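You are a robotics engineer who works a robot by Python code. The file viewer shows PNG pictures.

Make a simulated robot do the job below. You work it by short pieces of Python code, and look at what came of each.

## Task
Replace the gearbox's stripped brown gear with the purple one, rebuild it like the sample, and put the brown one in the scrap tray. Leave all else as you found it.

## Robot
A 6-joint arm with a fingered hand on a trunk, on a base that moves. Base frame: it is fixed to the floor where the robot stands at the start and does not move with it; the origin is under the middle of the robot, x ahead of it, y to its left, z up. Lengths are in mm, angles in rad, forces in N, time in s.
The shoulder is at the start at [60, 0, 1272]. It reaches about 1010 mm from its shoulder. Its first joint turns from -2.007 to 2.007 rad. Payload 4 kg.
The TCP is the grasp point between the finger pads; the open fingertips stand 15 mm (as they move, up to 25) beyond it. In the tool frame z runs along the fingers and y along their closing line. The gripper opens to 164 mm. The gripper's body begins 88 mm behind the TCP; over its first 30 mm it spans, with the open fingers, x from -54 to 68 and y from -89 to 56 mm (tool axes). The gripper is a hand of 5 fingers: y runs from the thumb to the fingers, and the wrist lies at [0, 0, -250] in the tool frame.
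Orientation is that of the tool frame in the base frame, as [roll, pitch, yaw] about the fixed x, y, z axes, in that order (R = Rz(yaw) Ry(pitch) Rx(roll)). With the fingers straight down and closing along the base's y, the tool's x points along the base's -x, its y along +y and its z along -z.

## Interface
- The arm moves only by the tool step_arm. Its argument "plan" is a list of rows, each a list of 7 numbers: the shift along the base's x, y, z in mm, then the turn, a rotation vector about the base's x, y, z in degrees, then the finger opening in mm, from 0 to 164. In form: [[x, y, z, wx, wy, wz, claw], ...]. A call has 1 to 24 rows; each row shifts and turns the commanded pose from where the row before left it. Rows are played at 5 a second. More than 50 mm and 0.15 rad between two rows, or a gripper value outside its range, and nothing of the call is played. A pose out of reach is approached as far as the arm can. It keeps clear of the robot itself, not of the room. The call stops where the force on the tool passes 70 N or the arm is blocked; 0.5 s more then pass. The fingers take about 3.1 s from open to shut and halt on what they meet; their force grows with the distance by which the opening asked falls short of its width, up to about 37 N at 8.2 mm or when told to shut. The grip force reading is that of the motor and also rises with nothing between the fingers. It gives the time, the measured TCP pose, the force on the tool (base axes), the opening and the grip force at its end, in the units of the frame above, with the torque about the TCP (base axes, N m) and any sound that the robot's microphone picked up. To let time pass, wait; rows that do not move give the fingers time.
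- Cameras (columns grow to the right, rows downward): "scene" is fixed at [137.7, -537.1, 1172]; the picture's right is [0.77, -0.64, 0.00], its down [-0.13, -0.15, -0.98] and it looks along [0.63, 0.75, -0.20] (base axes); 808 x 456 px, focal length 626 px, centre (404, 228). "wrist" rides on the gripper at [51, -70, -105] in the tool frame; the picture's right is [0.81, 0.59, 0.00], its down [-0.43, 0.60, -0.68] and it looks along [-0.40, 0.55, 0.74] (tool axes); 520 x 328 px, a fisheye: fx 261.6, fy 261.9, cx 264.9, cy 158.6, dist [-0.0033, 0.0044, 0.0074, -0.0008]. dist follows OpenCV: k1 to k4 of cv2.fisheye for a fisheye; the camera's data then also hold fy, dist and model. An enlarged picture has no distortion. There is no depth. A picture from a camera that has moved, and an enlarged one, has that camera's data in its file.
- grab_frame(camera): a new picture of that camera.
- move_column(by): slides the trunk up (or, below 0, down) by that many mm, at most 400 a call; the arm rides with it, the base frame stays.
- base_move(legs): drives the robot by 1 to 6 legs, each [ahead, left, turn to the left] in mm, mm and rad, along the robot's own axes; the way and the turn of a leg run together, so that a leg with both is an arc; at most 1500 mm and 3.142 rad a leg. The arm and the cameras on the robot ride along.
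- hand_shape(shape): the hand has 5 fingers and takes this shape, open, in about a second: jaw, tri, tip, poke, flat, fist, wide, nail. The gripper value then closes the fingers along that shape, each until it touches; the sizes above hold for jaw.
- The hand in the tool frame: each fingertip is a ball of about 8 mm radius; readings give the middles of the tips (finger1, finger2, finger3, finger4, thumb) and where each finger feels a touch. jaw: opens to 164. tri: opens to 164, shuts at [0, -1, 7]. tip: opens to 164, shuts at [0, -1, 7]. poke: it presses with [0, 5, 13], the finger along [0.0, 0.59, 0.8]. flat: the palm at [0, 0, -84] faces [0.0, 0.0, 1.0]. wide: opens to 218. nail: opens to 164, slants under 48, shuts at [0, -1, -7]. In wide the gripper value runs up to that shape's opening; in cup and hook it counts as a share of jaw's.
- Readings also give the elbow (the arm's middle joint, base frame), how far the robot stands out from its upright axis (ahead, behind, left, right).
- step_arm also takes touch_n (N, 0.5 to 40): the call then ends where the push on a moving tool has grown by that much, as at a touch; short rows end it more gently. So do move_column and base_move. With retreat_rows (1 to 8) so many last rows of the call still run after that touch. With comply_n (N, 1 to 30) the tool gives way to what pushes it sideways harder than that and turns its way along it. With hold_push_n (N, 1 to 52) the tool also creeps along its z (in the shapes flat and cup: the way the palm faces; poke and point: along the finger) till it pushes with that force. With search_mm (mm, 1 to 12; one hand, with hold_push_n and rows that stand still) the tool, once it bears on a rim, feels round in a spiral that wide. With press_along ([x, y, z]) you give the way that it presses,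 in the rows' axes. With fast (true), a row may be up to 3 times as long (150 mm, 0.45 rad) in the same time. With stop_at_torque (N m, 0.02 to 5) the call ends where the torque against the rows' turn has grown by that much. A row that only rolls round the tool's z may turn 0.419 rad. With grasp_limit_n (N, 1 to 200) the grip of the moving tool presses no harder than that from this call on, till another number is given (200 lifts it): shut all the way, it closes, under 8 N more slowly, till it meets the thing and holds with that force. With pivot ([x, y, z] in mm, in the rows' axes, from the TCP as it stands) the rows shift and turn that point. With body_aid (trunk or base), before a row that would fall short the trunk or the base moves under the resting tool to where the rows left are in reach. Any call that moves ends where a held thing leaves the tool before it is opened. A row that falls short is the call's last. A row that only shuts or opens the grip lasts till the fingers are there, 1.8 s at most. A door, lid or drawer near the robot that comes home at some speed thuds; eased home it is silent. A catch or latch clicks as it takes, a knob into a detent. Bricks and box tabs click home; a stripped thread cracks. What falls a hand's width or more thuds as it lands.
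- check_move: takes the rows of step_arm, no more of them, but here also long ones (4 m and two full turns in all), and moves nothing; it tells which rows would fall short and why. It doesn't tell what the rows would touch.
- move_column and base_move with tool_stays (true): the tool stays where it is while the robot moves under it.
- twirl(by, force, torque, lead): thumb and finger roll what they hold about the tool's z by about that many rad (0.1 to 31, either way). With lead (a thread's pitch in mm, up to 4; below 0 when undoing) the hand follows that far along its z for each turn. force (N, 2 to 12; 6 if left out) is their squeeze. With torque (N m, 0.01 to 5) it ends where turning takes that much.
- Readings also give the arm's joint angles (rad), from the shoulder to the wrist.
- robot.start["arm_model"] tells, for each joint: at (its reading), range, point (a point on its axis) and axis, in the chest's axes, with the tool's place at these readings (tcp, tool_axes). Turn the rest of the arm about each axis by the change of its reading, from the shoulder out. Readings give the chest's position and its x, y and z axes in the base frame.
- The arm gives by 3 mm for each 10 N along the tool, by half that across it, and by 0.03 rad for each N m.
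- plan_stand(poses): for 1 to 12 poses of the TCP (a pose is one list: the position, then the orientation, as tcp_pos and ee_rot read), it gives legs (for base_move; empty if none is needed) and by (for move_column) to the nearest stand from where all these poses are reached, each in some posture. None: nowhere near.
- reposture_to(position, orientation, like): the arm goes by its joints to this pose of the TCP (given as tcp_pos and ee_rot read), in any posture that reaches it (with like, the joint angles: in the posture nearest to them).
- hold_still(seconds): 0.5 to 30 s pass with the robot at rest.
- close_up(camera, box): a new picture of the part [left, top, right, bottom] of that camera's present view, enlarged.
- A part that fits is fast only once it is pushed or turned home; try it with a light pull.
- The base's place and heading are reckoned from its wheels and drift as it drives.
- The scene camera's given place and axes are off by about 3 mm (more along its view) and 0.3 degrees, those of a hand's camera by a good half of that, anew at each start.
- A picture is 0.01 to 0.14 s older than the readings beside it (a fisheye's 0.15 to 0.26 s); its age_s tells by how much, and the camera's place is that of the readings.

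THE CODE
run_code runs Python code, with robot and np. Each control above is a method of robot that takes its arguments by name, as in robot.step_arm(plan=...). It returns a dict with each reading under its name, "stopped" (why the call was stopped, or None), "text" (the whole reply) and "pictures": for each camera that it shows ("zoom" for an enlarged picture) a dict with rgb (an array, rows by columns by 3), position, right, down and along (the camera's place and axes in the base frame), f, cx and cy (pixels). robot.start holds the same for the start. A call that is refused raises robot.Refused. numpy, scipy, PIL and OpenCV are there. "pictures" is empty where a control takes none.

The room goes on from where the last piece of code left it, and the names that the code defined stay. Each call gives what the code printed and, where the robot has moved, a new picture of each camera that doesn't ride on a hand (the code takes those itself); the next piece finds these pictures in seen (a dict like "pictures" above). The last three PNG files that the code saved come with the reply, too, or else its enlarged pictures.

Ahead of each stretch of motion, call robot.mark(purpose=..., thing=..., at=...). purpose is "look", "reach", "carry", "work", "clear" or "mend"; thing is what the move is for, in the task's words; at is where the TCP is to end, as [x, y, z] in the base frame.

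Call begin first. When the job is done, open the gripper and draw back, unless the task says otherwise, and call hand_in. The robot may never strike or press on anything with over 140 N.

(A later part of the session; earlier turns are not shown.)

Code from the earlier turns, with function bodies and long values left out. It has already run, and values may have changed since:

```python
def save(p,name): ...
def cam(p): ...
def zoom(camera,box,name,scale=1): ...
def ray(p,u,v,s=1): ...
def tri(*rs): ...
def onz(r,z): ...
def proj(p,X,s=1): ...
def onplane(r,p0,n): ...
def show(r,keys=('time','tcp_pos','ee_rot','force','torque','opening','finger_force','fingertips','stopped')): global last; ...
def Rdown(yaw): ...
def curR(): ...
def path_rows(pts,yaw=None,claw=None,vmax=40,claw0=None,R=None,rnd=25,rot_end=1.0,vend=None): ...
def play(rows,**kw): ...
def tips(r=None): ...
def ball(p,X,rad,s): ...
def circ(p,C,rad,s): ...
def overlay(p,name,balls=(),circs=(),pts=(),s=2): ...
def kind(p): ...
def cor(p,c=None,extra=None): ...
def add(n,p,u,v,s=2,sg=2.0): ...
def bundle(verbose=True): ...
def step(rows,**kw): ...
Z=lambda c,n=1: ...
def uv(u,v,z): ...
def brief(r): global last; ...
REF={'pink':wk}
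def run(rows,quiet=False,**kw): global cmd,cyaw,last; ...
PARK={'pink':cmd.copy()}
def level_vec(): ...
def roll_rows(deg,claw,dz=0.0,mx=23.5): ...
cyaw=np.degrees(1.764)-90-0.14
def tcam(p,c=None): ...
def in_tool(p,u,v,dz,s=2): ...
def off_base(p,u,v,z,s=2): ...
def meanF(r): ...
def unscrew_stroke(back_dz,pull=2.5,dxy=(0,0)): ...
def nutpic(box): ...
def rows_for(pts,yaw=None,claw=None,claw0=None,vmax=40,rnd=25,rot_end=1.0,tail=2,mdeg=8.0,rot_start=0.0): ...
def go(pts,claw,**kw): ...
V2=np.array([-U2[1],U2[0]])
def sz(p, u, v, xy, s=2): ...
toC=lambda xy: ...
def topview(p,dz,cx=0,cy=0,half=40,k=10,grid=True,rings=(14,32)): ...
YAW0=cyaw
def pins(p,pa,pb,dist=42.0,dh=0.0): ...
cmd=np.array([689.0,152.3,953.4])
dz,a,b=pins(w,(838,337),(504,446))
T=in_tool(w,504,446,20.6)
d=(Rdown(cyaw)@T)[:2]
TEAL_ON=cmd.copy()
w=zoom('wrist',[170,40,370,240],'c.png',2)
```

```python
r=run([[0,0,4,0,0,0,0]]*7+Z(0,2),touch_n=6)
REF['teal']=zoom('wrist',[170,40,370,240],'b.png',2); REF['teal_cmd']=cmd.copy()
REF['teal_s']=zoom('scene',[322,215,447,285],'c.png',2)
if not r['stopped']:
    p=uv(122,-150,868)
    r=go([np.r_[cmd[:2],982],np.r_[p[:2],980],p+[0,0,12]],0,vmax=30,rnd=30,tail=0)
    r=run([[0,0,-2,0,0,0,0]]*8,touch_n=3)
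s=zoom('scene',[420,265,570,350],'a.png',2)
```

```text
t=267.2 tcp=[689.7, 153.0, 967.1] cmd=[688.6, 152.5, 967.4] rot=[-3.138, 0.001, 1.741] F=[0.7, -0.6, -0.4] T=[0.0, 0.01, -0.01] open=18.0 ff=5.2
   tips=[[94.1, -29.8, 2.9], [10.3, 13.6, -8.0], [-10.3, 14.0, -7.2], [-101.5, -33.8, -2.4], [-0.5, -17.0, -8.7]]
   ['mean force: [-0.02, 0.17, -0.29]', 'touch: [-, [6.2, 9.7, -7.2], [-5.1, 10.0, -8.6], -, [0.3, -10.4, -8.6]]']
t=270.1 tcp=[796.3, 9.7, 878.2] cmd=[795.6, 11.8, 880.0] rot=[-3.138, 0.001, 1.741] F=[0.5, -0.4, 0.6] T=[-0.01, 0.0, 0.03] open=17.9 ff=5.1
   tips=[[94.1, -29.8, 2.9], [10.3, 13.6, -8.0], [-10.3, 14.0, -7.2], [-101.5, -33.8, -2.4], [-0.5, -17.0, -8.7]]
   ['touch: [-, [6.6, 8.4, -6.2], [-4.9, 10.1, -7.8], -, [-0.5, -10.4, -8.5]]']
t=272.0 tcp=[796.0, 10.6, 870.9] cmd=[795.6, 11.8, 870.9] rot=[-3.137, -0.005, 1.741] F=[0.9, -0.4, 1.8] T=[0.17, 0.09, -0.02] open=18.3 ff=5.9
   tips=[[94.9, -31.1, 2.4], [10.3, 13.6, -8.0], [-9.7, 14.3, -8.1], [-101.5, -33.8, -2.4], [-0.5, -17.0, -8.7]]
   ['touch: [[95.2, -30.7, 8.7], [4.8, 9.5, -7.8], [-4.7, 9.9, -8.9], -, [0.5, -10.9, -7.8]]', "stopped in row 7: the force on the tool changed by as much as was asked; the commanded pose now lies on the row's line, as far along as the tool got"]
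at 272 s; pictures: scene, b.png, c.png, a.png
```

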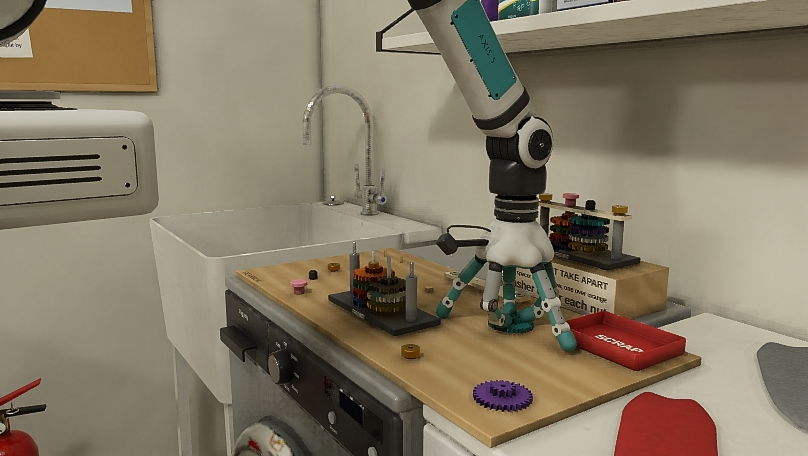

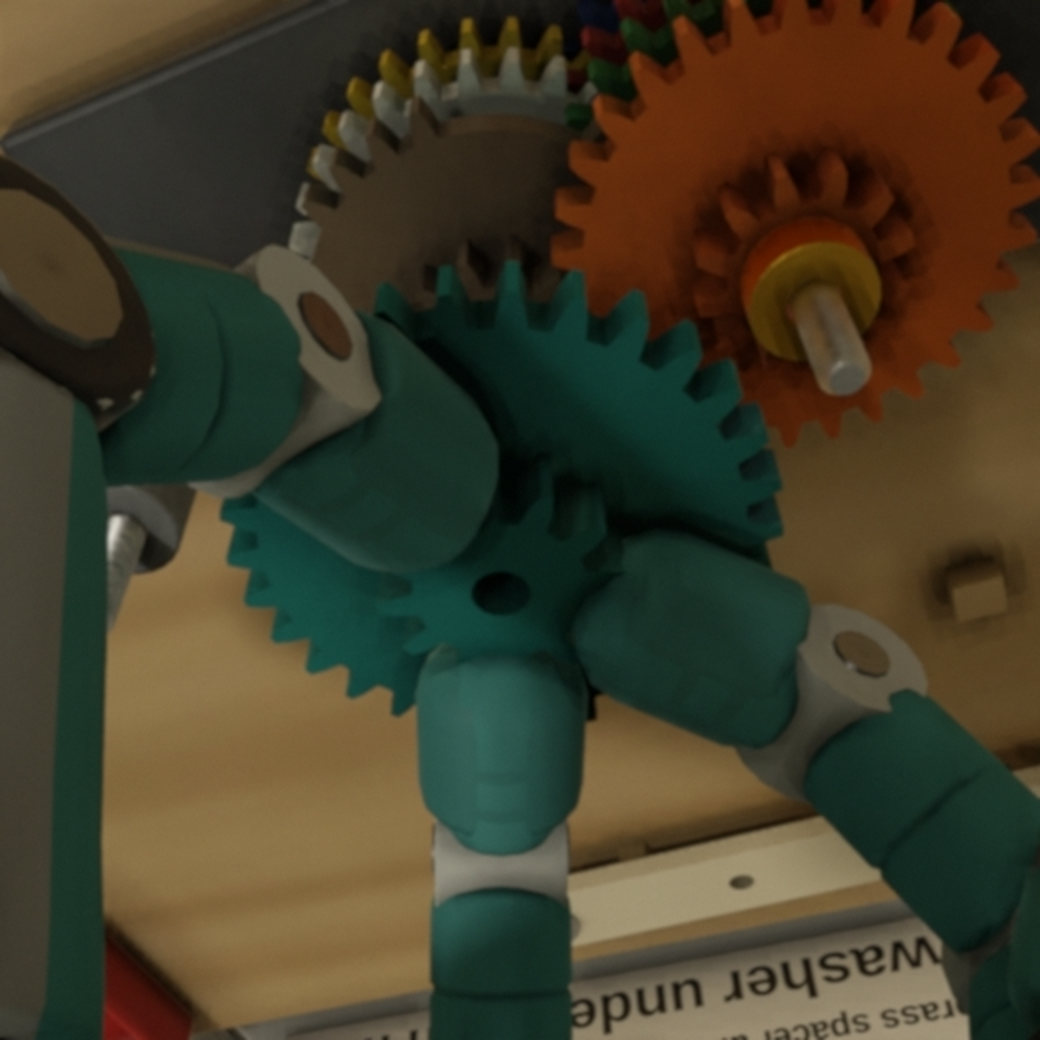

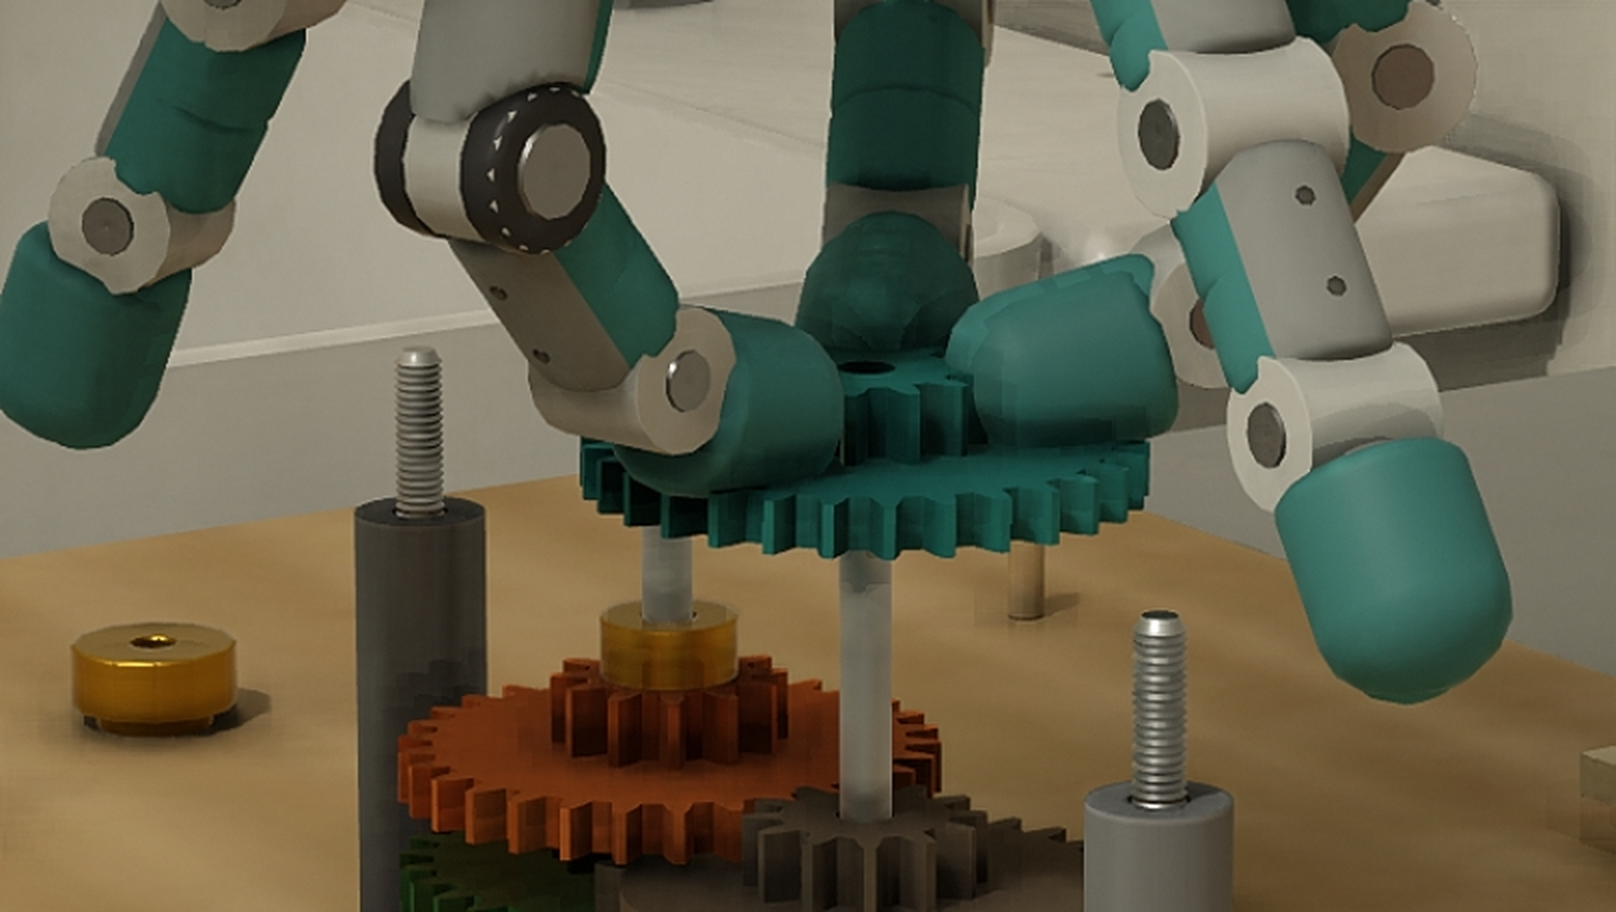

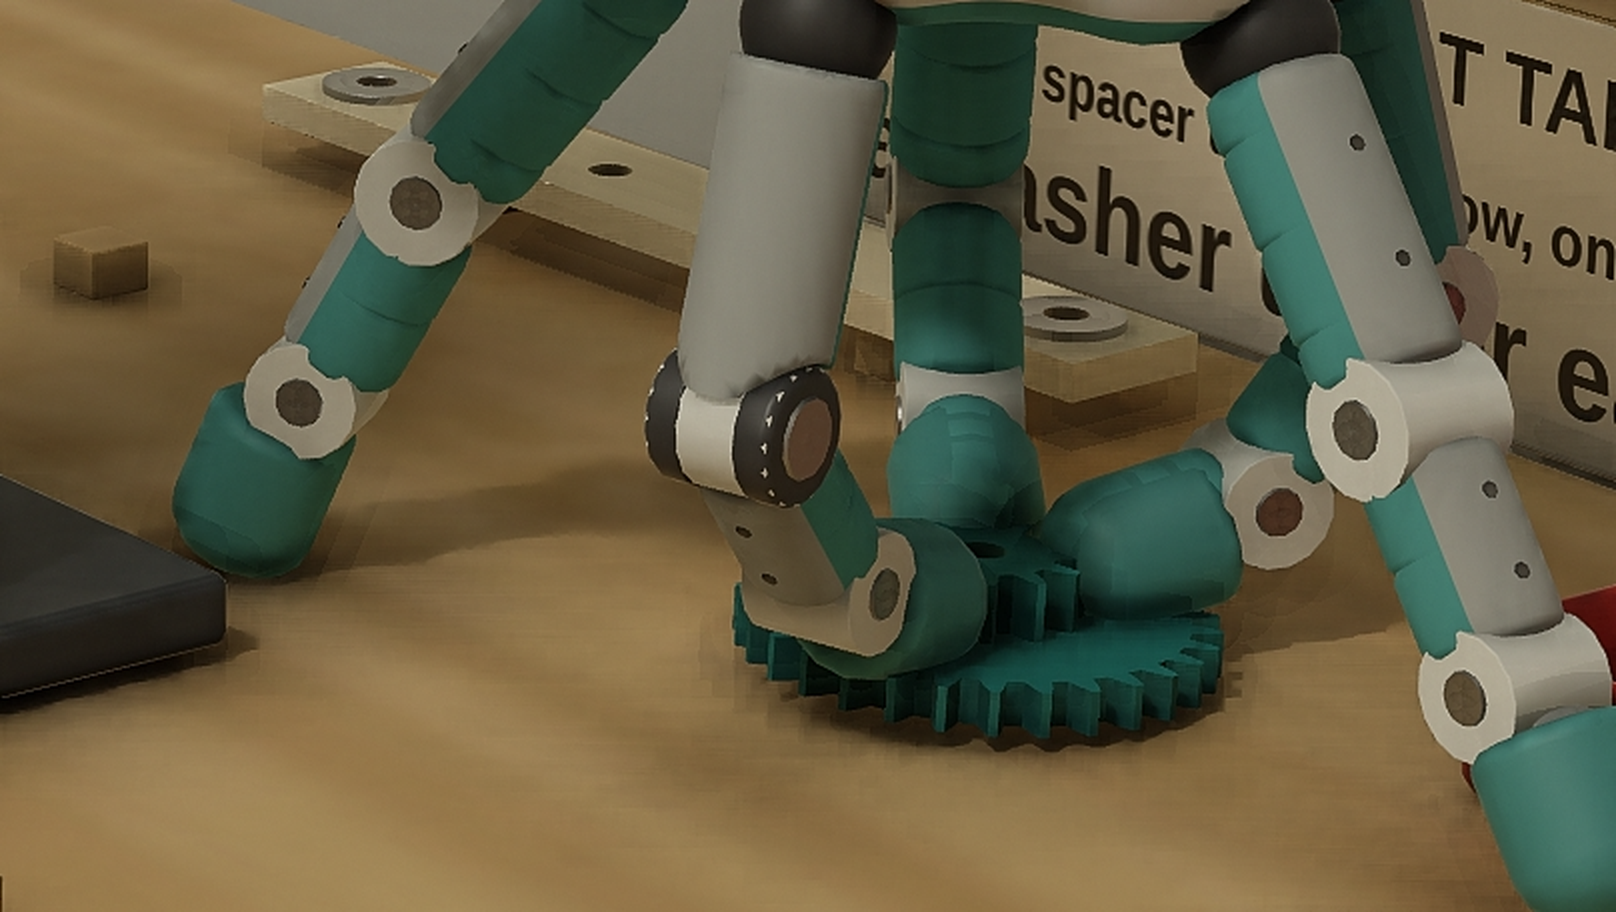

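```python
r=run([[0,0,-1.2,0,0,0,0]]*3+Z(0,2),touch_n=7)
s=zoom('scene',[450,285,600,370],'a.png',2)
```

```text
t=273.2 tcp=[796.9, 11.3, 868.9] cmd=[795.6, 11.8, 867.3] rot=[-3.135, -0.012, 1.74] F=[1.0, -1.1, 4.1] T=[0.41, 0.25, -0.04] open=18.4 ff=4.9
   tips=[[95.0, -31.1, 2.4], [10.3, 13.6, -8.0], [-9.7, 14.3, -8.1], [-101.5, -33.8, -2.4], [-0.5, -17.0, -8.7]]
   ['mean force: [0.66, -1.29, 4.81]', 'touch: [[94.4, -31.3, 7.3], [5.0, 9.0, -8.1], [-4.4, 9.9, -7.8], -, [-0.4, -11.1, -8.0]]']
at 273 s; pictures: scene, a.png
```

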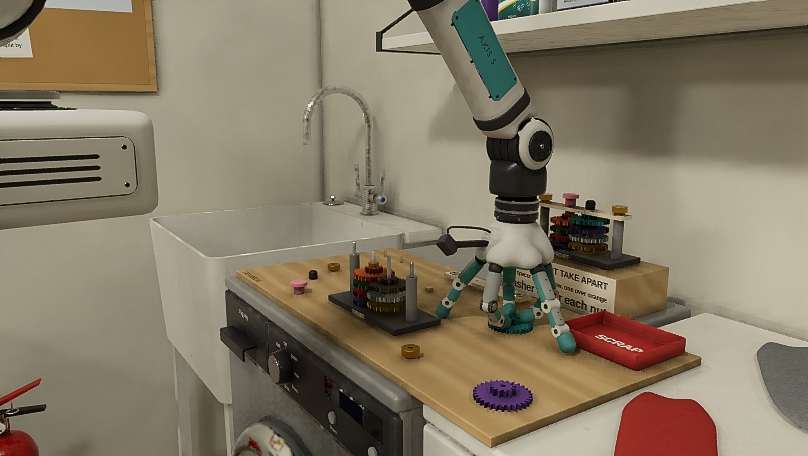

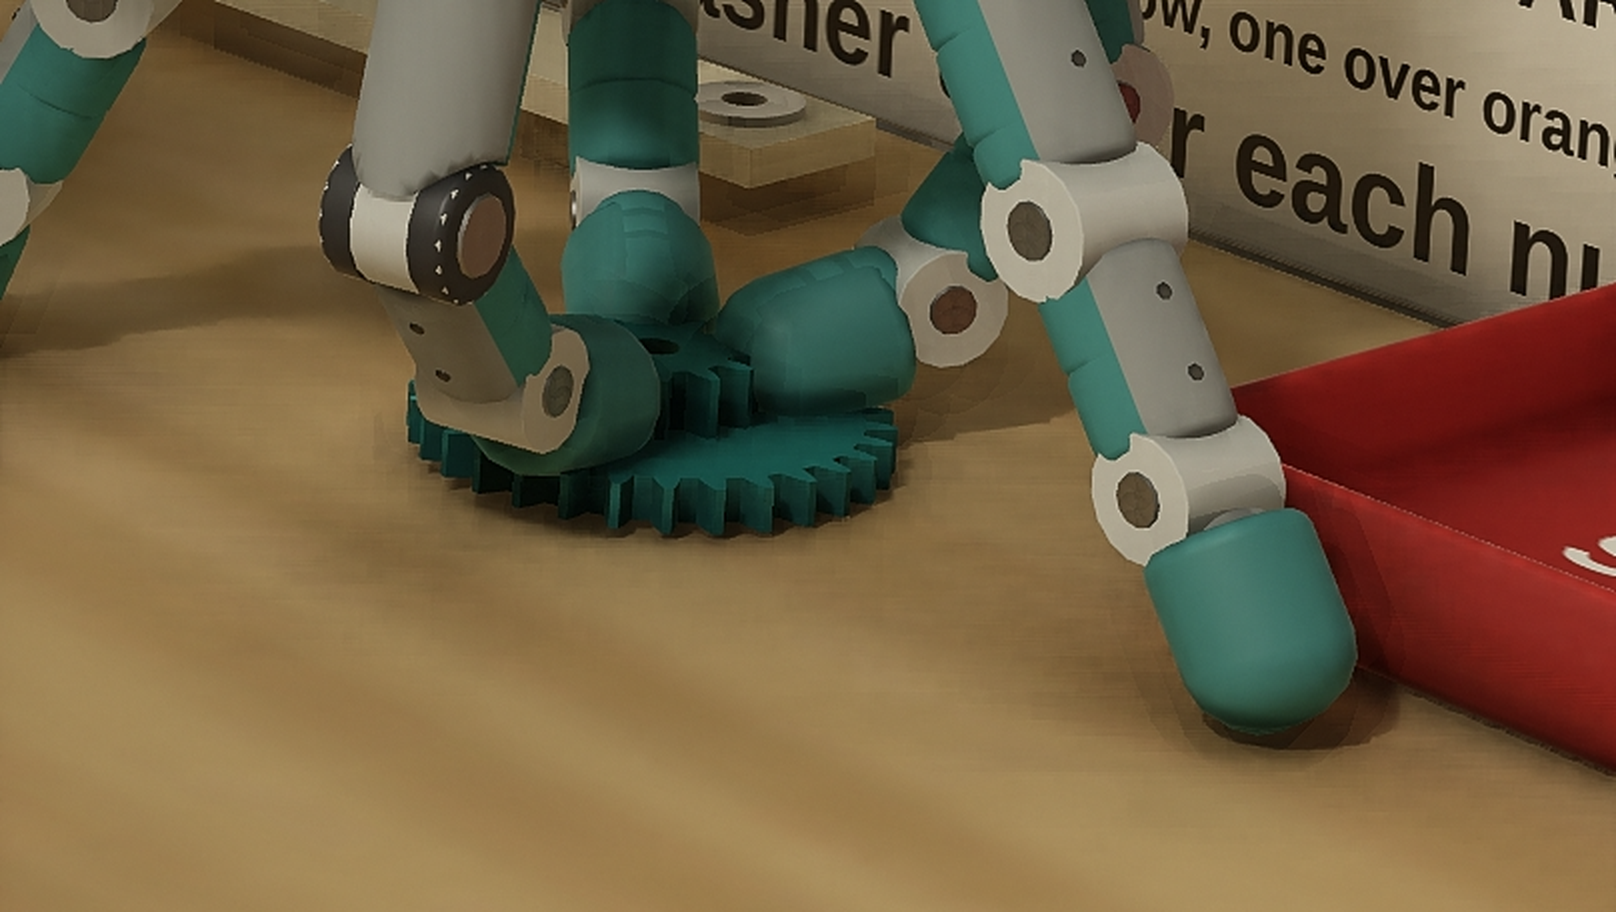

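```python
robot.mark(purpose='clear',thing='teal gear',at=(cmd+[0,0,40]).tolist())
r=run([[0,0,1.5,0,0,0,36]]+Z(36,2))
PARK['teal']=cmd.copy(); PARK['teal_yaw']=cyaw
AXY=TEAL_ON[:2]+42*V2
robot.mark(purpose='reach',thing='orange gear',at=[*AXY,921.5])
r=go([cmd+[0,0,30]],36,vmax=20,tail=1)
wTp=zoom('wrist',[170,10,370,210],'b.png',2); cTp=cmd.copy()
r=go([np.r_[cmd[:2],975],np.r_[AXY,978],np.r_[AXY,950]],36,yaw=YAW0,rot_start=0.25,rot_end=0.8,rnd=20,tail=3,vmax=35)
w=zoom('wrist',[170,40,370,240],'c.png',2)
s=zoom('scene',[450,285,600,370],'a.png',2)
```

```text
t=274.3 tcp=[796.4, 11.1, 868.4] cmd=[795.6, 11.8, 868.8] rot=[-3.136, -0.008, 1.739] F=[-0.6, -0.1, 1.5] T=[0.11, 0.02, -0.05] open=30.6 ff=0.2
   tips=[[98.4, -31.1, -0.1], [13.6, 18.2, -7.9], [-12.9, 19.0, -8.1], [-104.1, -34.7, -3.4], [0.0, -23.1, -7.7]]
   ['mean force: [0.97, -0.78, 2.62]', 'touch: [[97.6, -30.9, 7.4], -, -, -, -]']
t=275.4 tcp=[795.7, 10.7, 898.9] cmd=[795.6, 11.8, 898.8] rot=[-3.138, 0.0, 1.742] F=[0.3, 0.0, -1.5] T=[0.02, -0.02, -0.01] open=35.6 ff=0.1
   tips=[[111.7, -36.2, -10.0], [14.9, 21.1, -8.2], [-15.0, 21.1, -7.4], [-111.0, -35.8, -10.3], [-0.2, -26.0, -7.6]]
   []
t=278.5 tcp=[691.8, 194.9, 949.5] cmd=[692.5, 194.3, 950.0] rot=[-3.14, 0.002, 1.479] F=[0.6, 0.8, 0.1] T=[-0.01, 0.01, 0.02] open=35.6 ff=0.1
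   tips=[[110.5, -35.9, -9.4], [14.9, 21.1, -8.2], [-15.0, 21.1, -7.4], [-111.0, -35.8, -10.3], [-0.2, -26.0, -7.6]]
   ['mean force: [0.13, -0.3, -0.39]']
at 279 s; pictures: scene, b.png, c.png, a.png
```

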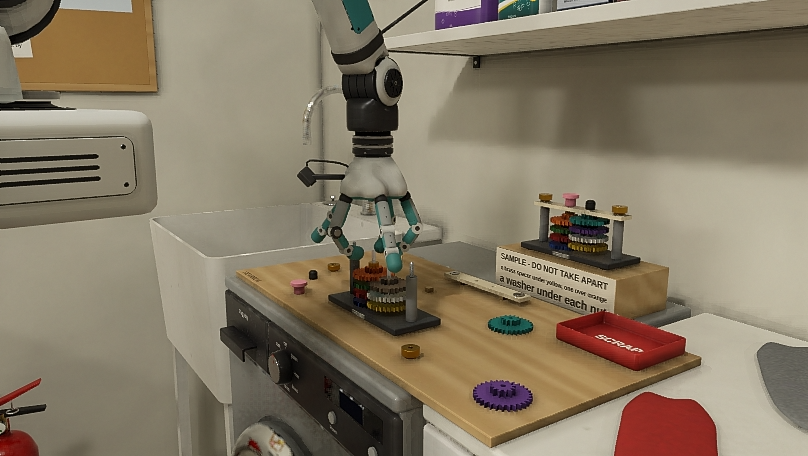

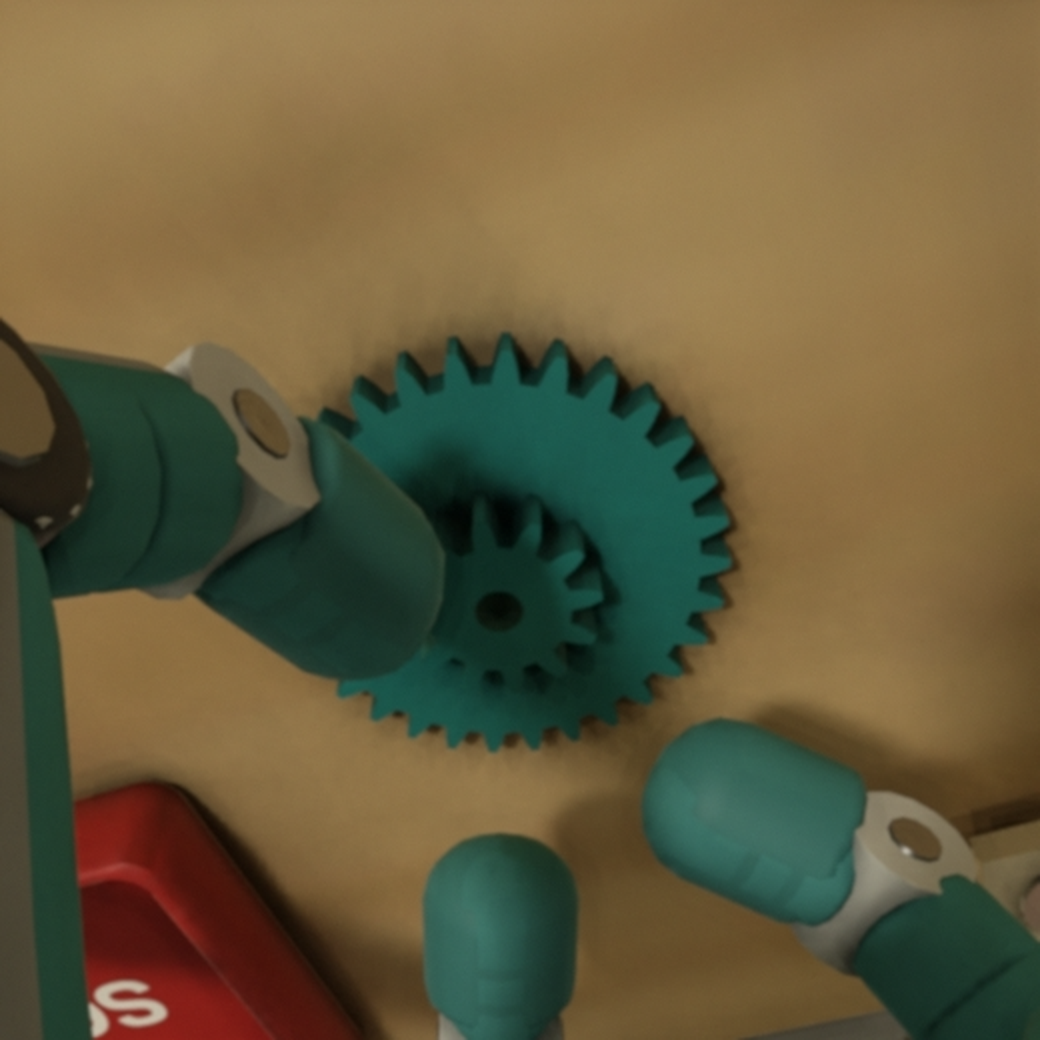

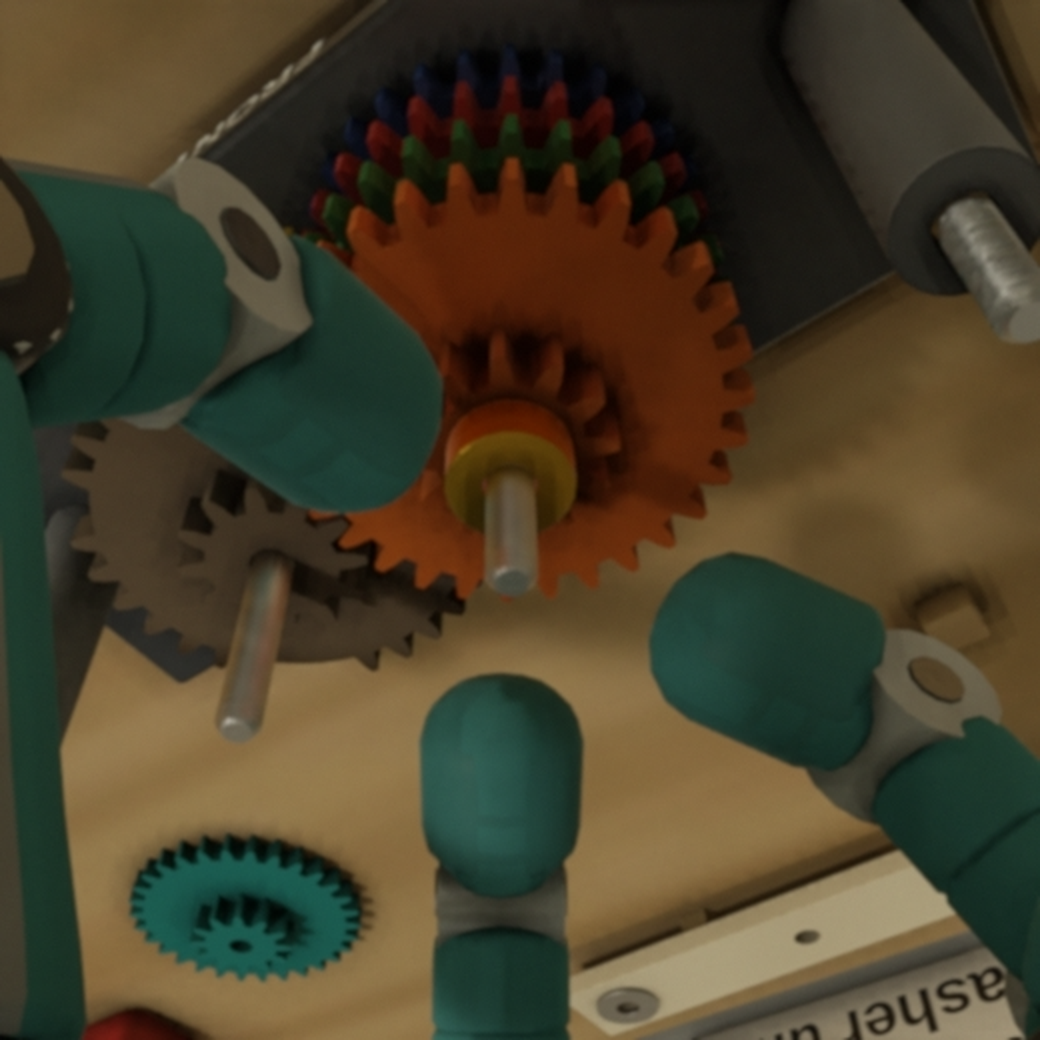

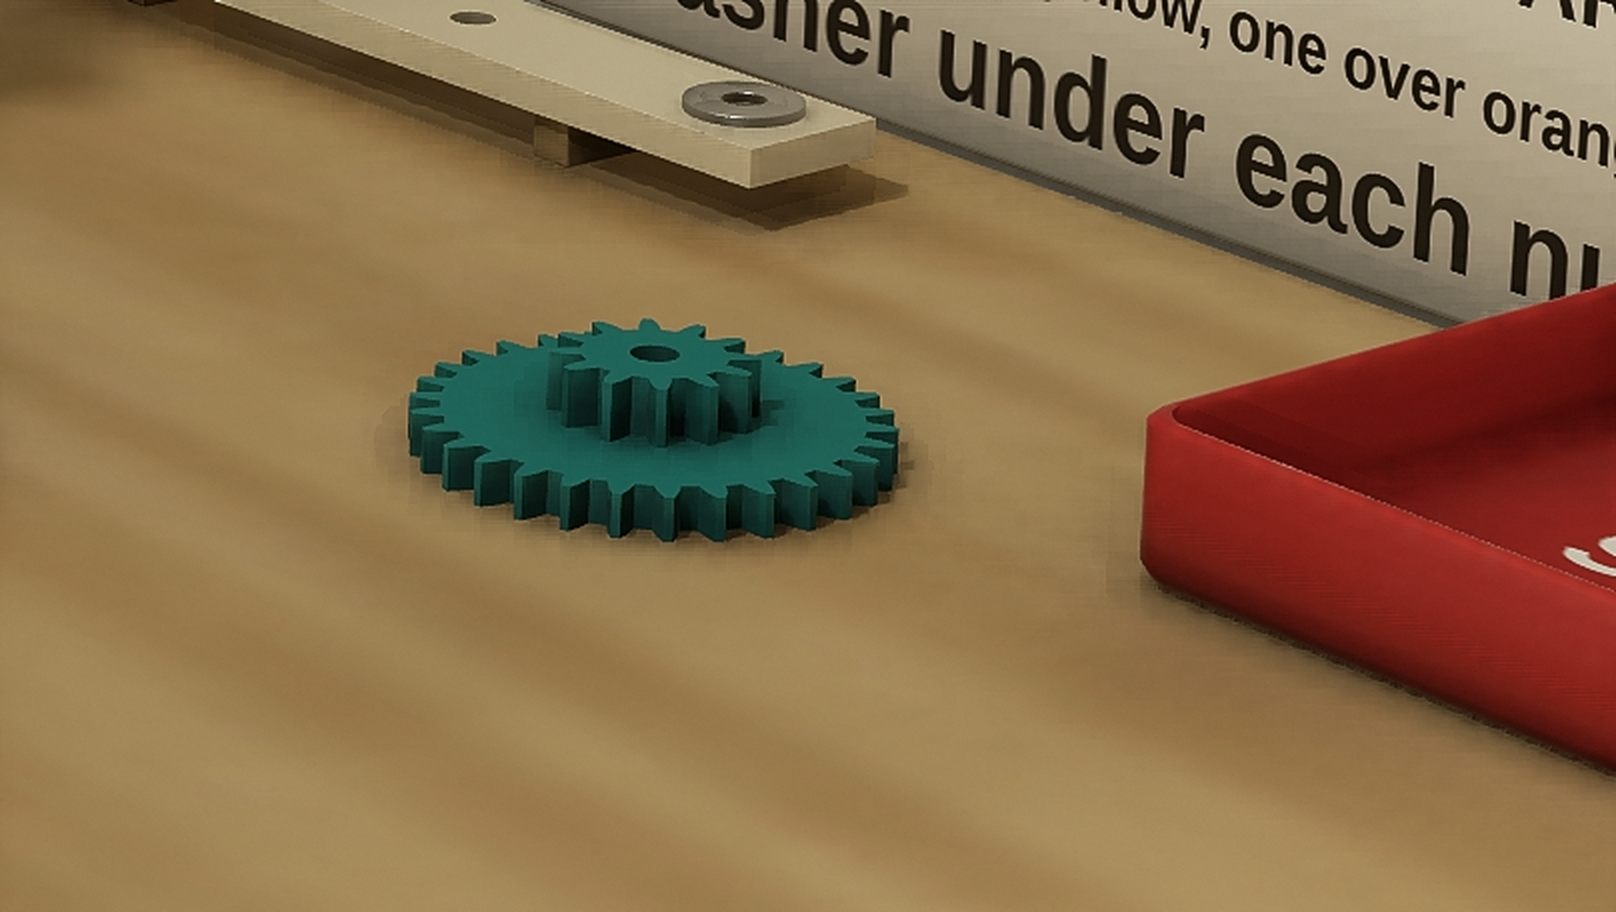

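```python
dz,a,b=pins(w,(511,580),(236,728)); print(dz,a,b)
T=in_tool(w,511,580,-4.2); d=(Rdown(cyaw)@T)[:2]; print(T,d)
print('teal hole rel',in_tool(wTp,499,611,cTp[2]-875.3))
r=go([np.r_[cmd[:2]+d,938],np.r_[cmd[:2]+d,927]],36,vmax=10,tail=0)
r=run([[0,0,-2,0,0,0,36]]*5,touch_n=3)
if r['stopped']:
    r=run(Z(0,4),grasp_limit_n=5,hold_push_n=3)
ORANGE_ON=cmd.copy()
REF['orange_on']=zoom('wrist',[170,40,370,240],'c.png',2)
s=zoom('scene',[322,225,447,295],'a.png',2)
```

```text
-3.9717759769752163 [-0.04519952  0.97648604] [-42.04329738   0.57676614]
[ 0.06441439  0.81631868 -4.2       ] [ 0.8187411  -0.01372638]
teal hole rel [-0.77890722  0.17100321 23.5       ]
t=279.8 tcp=[693.2, 194.3, 925.9] cmd=[693.3, 194.3, 927.0] rot=[-3.14, 0.002, 1.479] F=[0.9, -0.5, 0.1] T=[-0.02, 0.0, 0.0] open=35.6 ff=0.0
   tips=[[110.5, -35.9, -9.4], [14.9, 21.1, -8.2], [-15.0, 21.1, -7.4], [-111.0, -35.8, -10.3], [-0.2, -26.0, -7.6]]
   []
t=281.2 tcp=[695.5, 194.6, 922.8] cmd=[693.3, 194.3, 922.8] rot=[3.141, 0.002, 1.479] F=[0.2, 0.2, 0.8] T=[-0.02, 0.02, -0.02] open=36.2 ff=0.0
   tips=[[110.5, -35.9, -9.4], [14.9, 21.1, -8.2], [-15.0, 21.1, -7.4], [-111.0, -35.8, -10.3], [-0.2, -26.0, -7.6]]
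   ['touch: [-, -, [-13.0, 20.0, -0.2], -, -]', "stopped in row 5: the force on the tool changed by as much as was asked; the commanded pose now lies on the row's line, as far along as the tool got"]
t=283.1 tcp=[693.4, 194.4, 921.4] cmd=[693.3, 194.3, 922.8] rot=[-3.14, 0.002, 1.479] F=[-0.7, 0.0, 2.7] T=[-0.01, -0.04, 0.01] open=19.7 ff=5.0
   tips=[[100.6, -33.1, 0.2], [10.8, 14.3, -8.2], [-9.8, 13.0, -8.1], [-101.8, -33.3, -2.0], [-0.1, -16.9, -8.4]]
   ['mean force: [-0.15, 0.11, 2.47]', 'touch: [-, [6.9, 8.1, -6.5], [-8.5, 10.1, -5.2], -, [0.0, -13.1, -5.1]]']
at 283 s; pictures: scene, c.png, a.png
```

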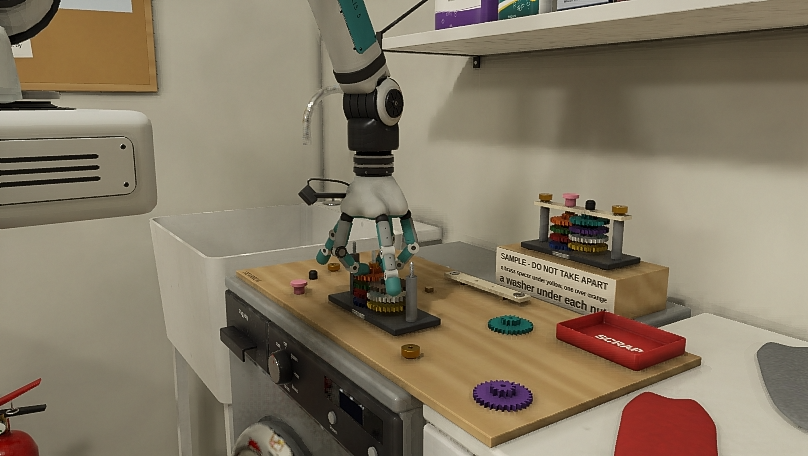

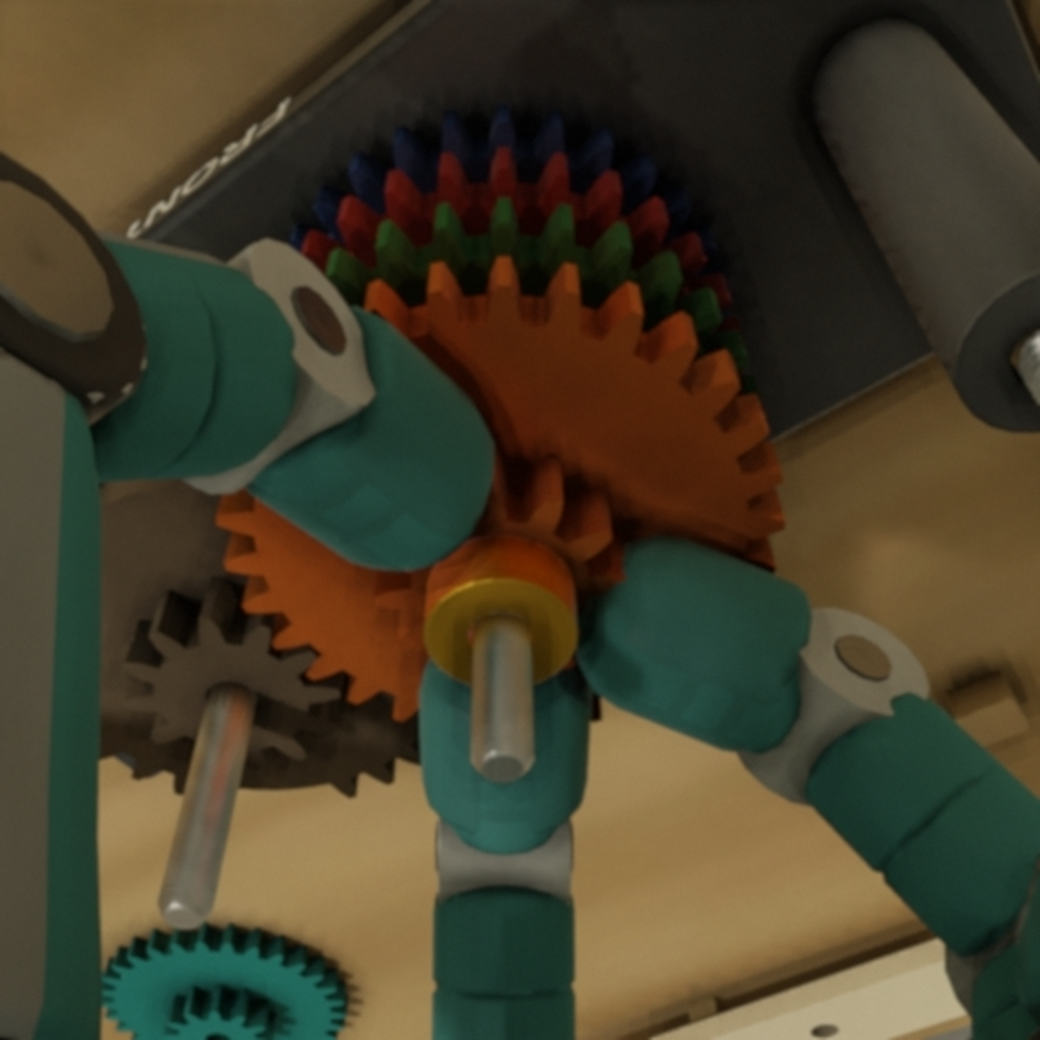

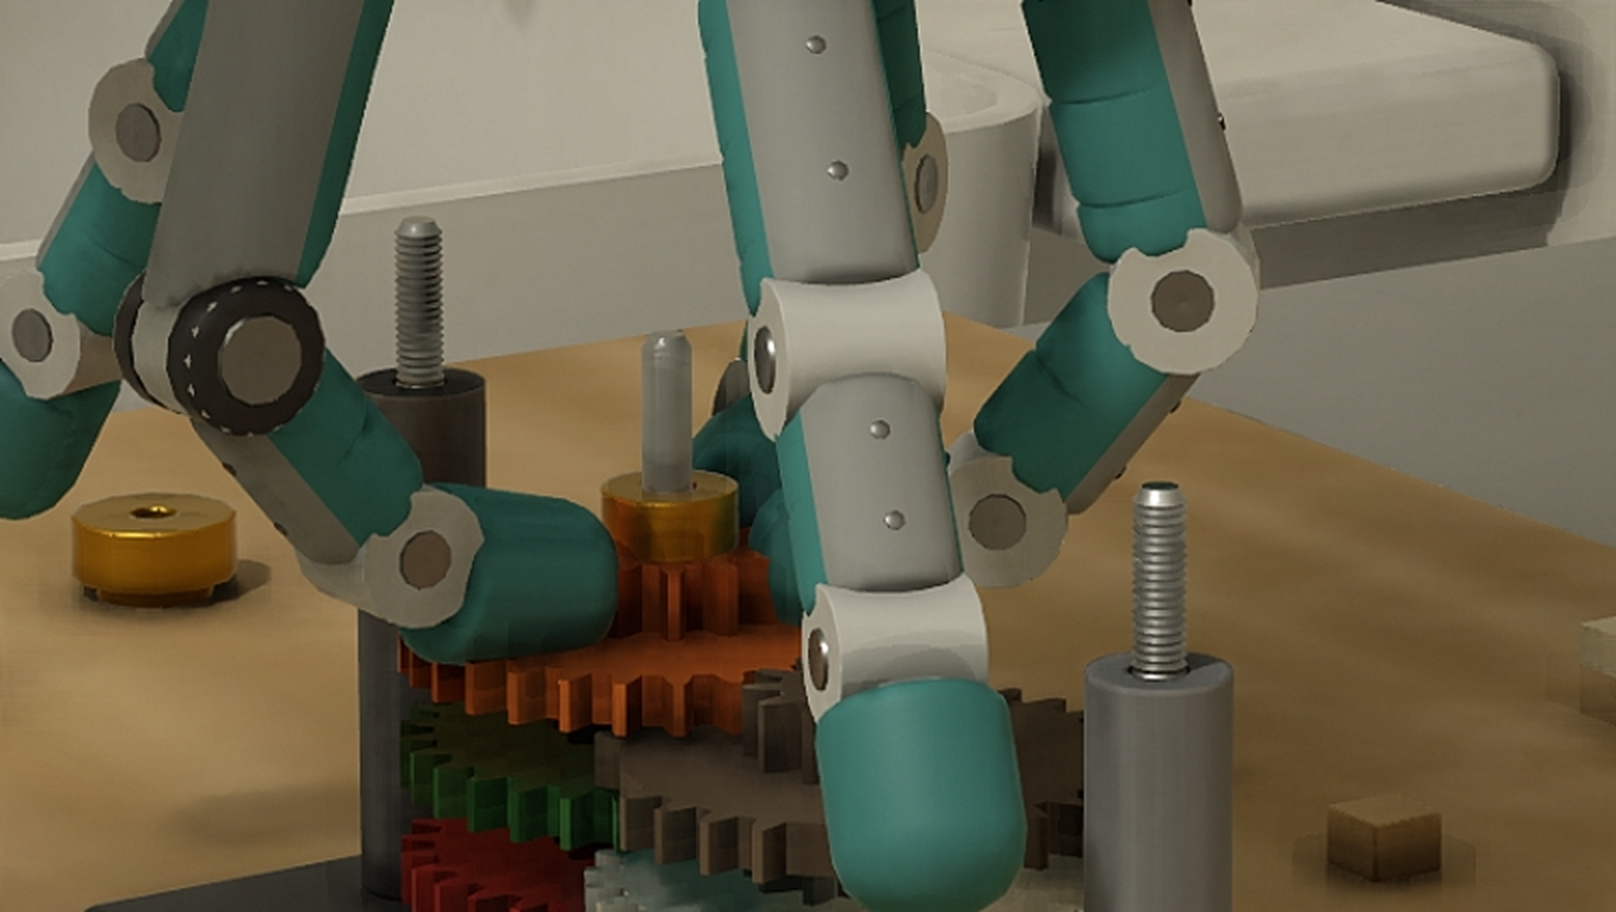

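```python
cmd[2]=920.9; ORANGE_ON=cmd.copy()
p=uv(70,-235,868)
robot.mark(purpose='carry',thing='orange gear with its spacer',at=p.tolist())
r=run([[0,0,2,0,0,0,0]]+[[0,0,4,0,0,0,0]]*11+Z(0,2),touch_n=6)
REF['orange']=zoom('wrist',[170,40,370,240],'b.png',2); REF['orange_cmd']=cmd.copy()
REF['orange_s']=zoom('scene',[322,215,447,285],'c.png',2)
```

```text
t=286.0 tcp=[693.1, 194.1, 966.9] cmd=[693.3, 194.3, 966.9] rot=[-3.14, 0.002, 1.479] F=[-0.6, -0.2, -0.2] T=[0.0, 0.0, -0.01] open=18.5 ff=4.9
   tips=[[100.6, -33.1, 0.2], [10.3, 13.3, -7.0], [-9.8, 13.0, -8.1], [-94.6, -31.7, 2.8], [-0.1, -16.9, -8.4]]
   ['mean force: [-0.28, 0.45, -0.27]', 'touch: [-, [8.2, 8.2, -6.9], [-7.1, 7.0, -7.9], -, [0.1, -11.7, -7.6]]']
at 286 s; pictures: scene, b.png, c.png
```

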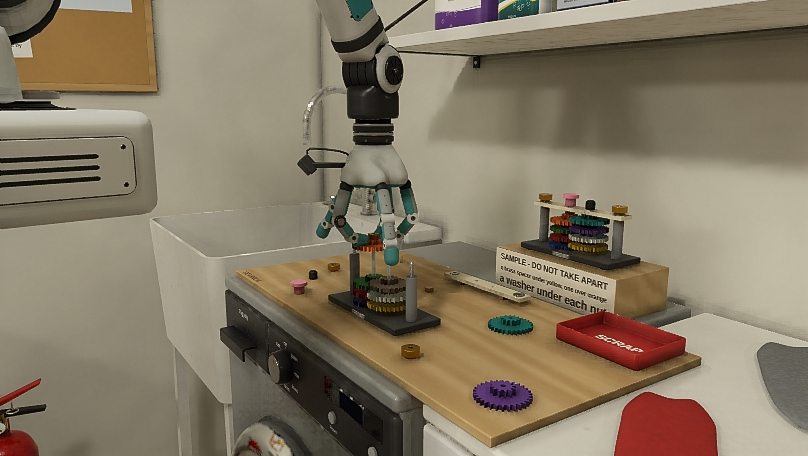

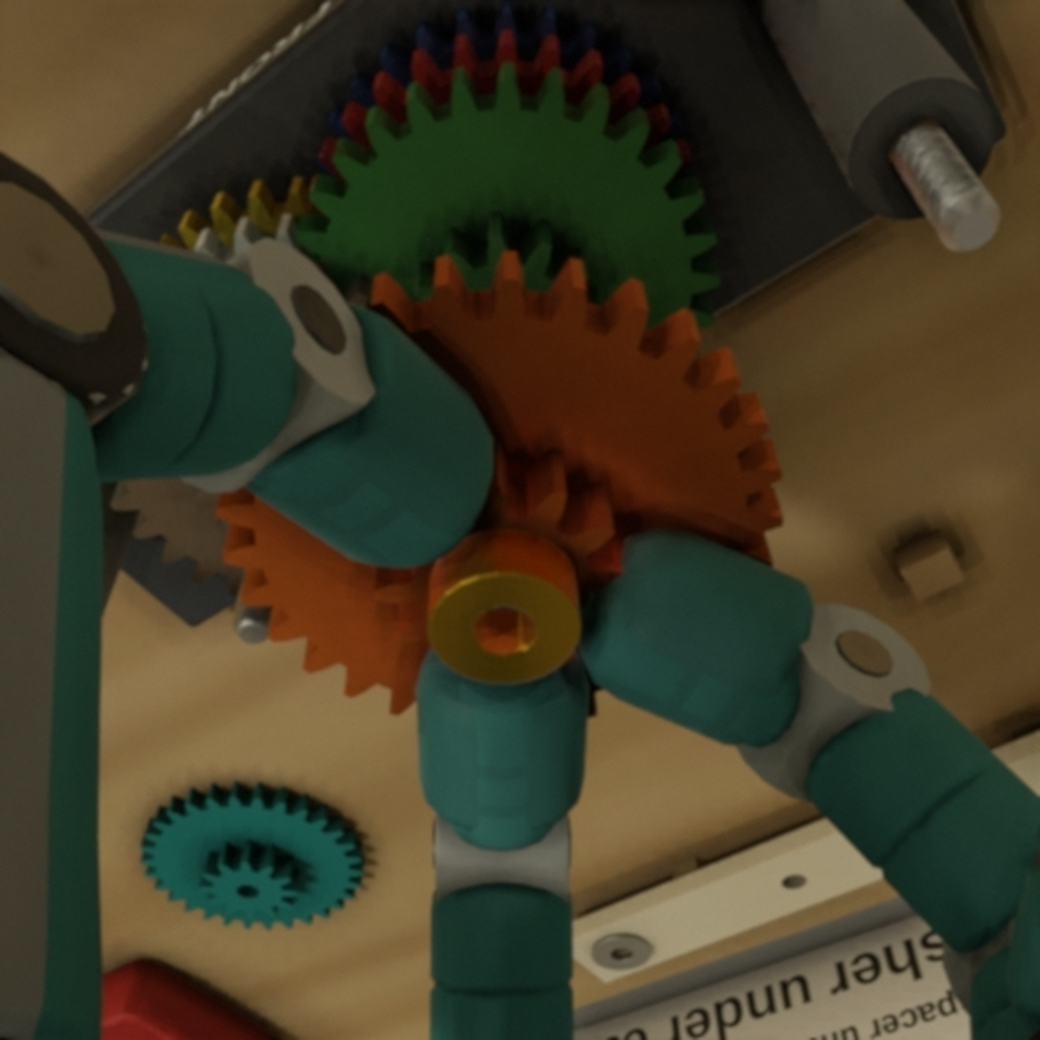

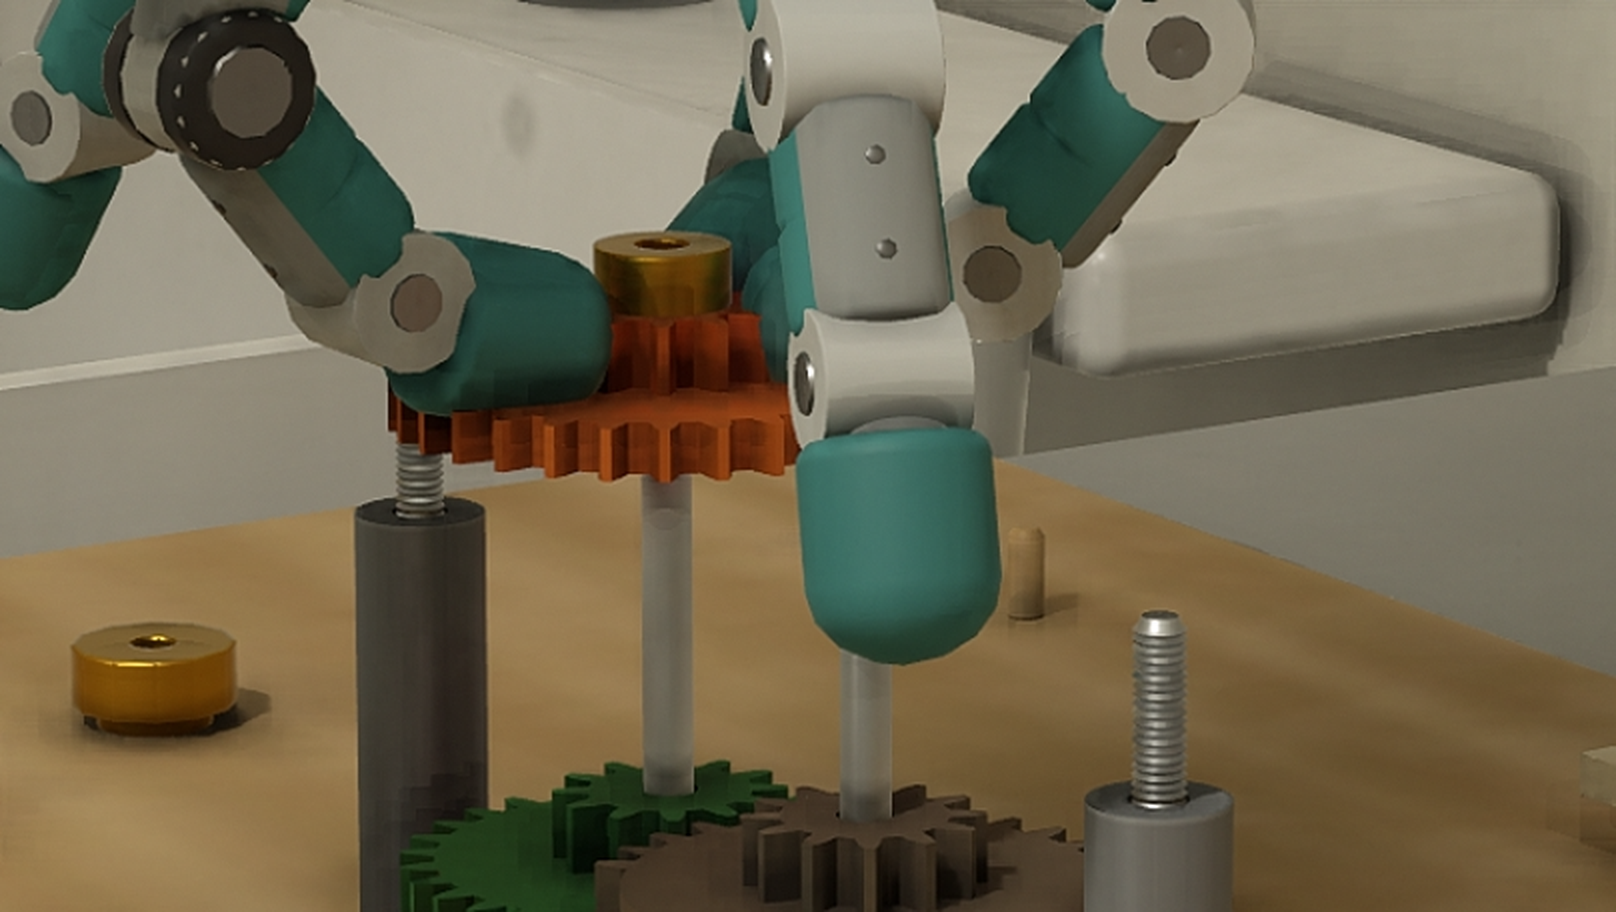

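```python
r=go([np.r_[cmd[:2],982],np.r_[p[:2],978],p+[0,0,10]],0,vmax=28,rnd=35,tail=0)
r=run([[0,0,-2,0,0,0,0]]*4+[[0,0,-1.4,0,0,0,0]]*2+Z(0,1),touch_n=7)
w=zoom('wrist',[170,40,370,240],'c.png',2)
s=zoom('scene',[470,310,600,383],'a.png',2)
```

```text
t=290.1 tcp=[736.2, -67.1, 877.3] cmd=[734.7, -67.1, 878.0] rot=[-3.14, 0.001, 1.479] F=[0.0, 1.4, -0.2] T=[0.01, 0.03, -0.04] open=18.9 ff=5.0
   tips=[[100.6, -33.1, 0.2], [10.4, 13.6, -8.0], [-10.6, 13.1, -8.1], [-94.6, -31.7, 2.8], [-0.1, -16.9, -8.4]]
   ['touch: [-, [8.3, 8.0, -7.1], [-7.2, 6.2, -6.5], -, [1.7, -12.2, -8.2]]']
t=291.8 tcp=[738.1, -66.1, 869.2] cmd=[734.7, -67.1, 867.2] rot=[-3.135, 0.011, 1.479] F=[-0.6, 1.1, 4.8] T=[-0.25, 0.17, -0.03] open=18.5 ff=4.9
   tips=[[100.6, -33.1, 0.2], [10.4, 13.6, -8.0], [-10.6, 13.1, -8.1], [-94.5, -32.3, 2.0], [-0.1, -16.9, -8.4]]
   ['touch: [[101.2, -33.0, 5.6], [6.9, 8.1, -8.5], [-6.7, 7.2, -7.2], [-95.6, -31.9, 7.8], [0.0, -12.2, -6.3]]']
at 292 s; pictures: scene, c.png, a.png
```

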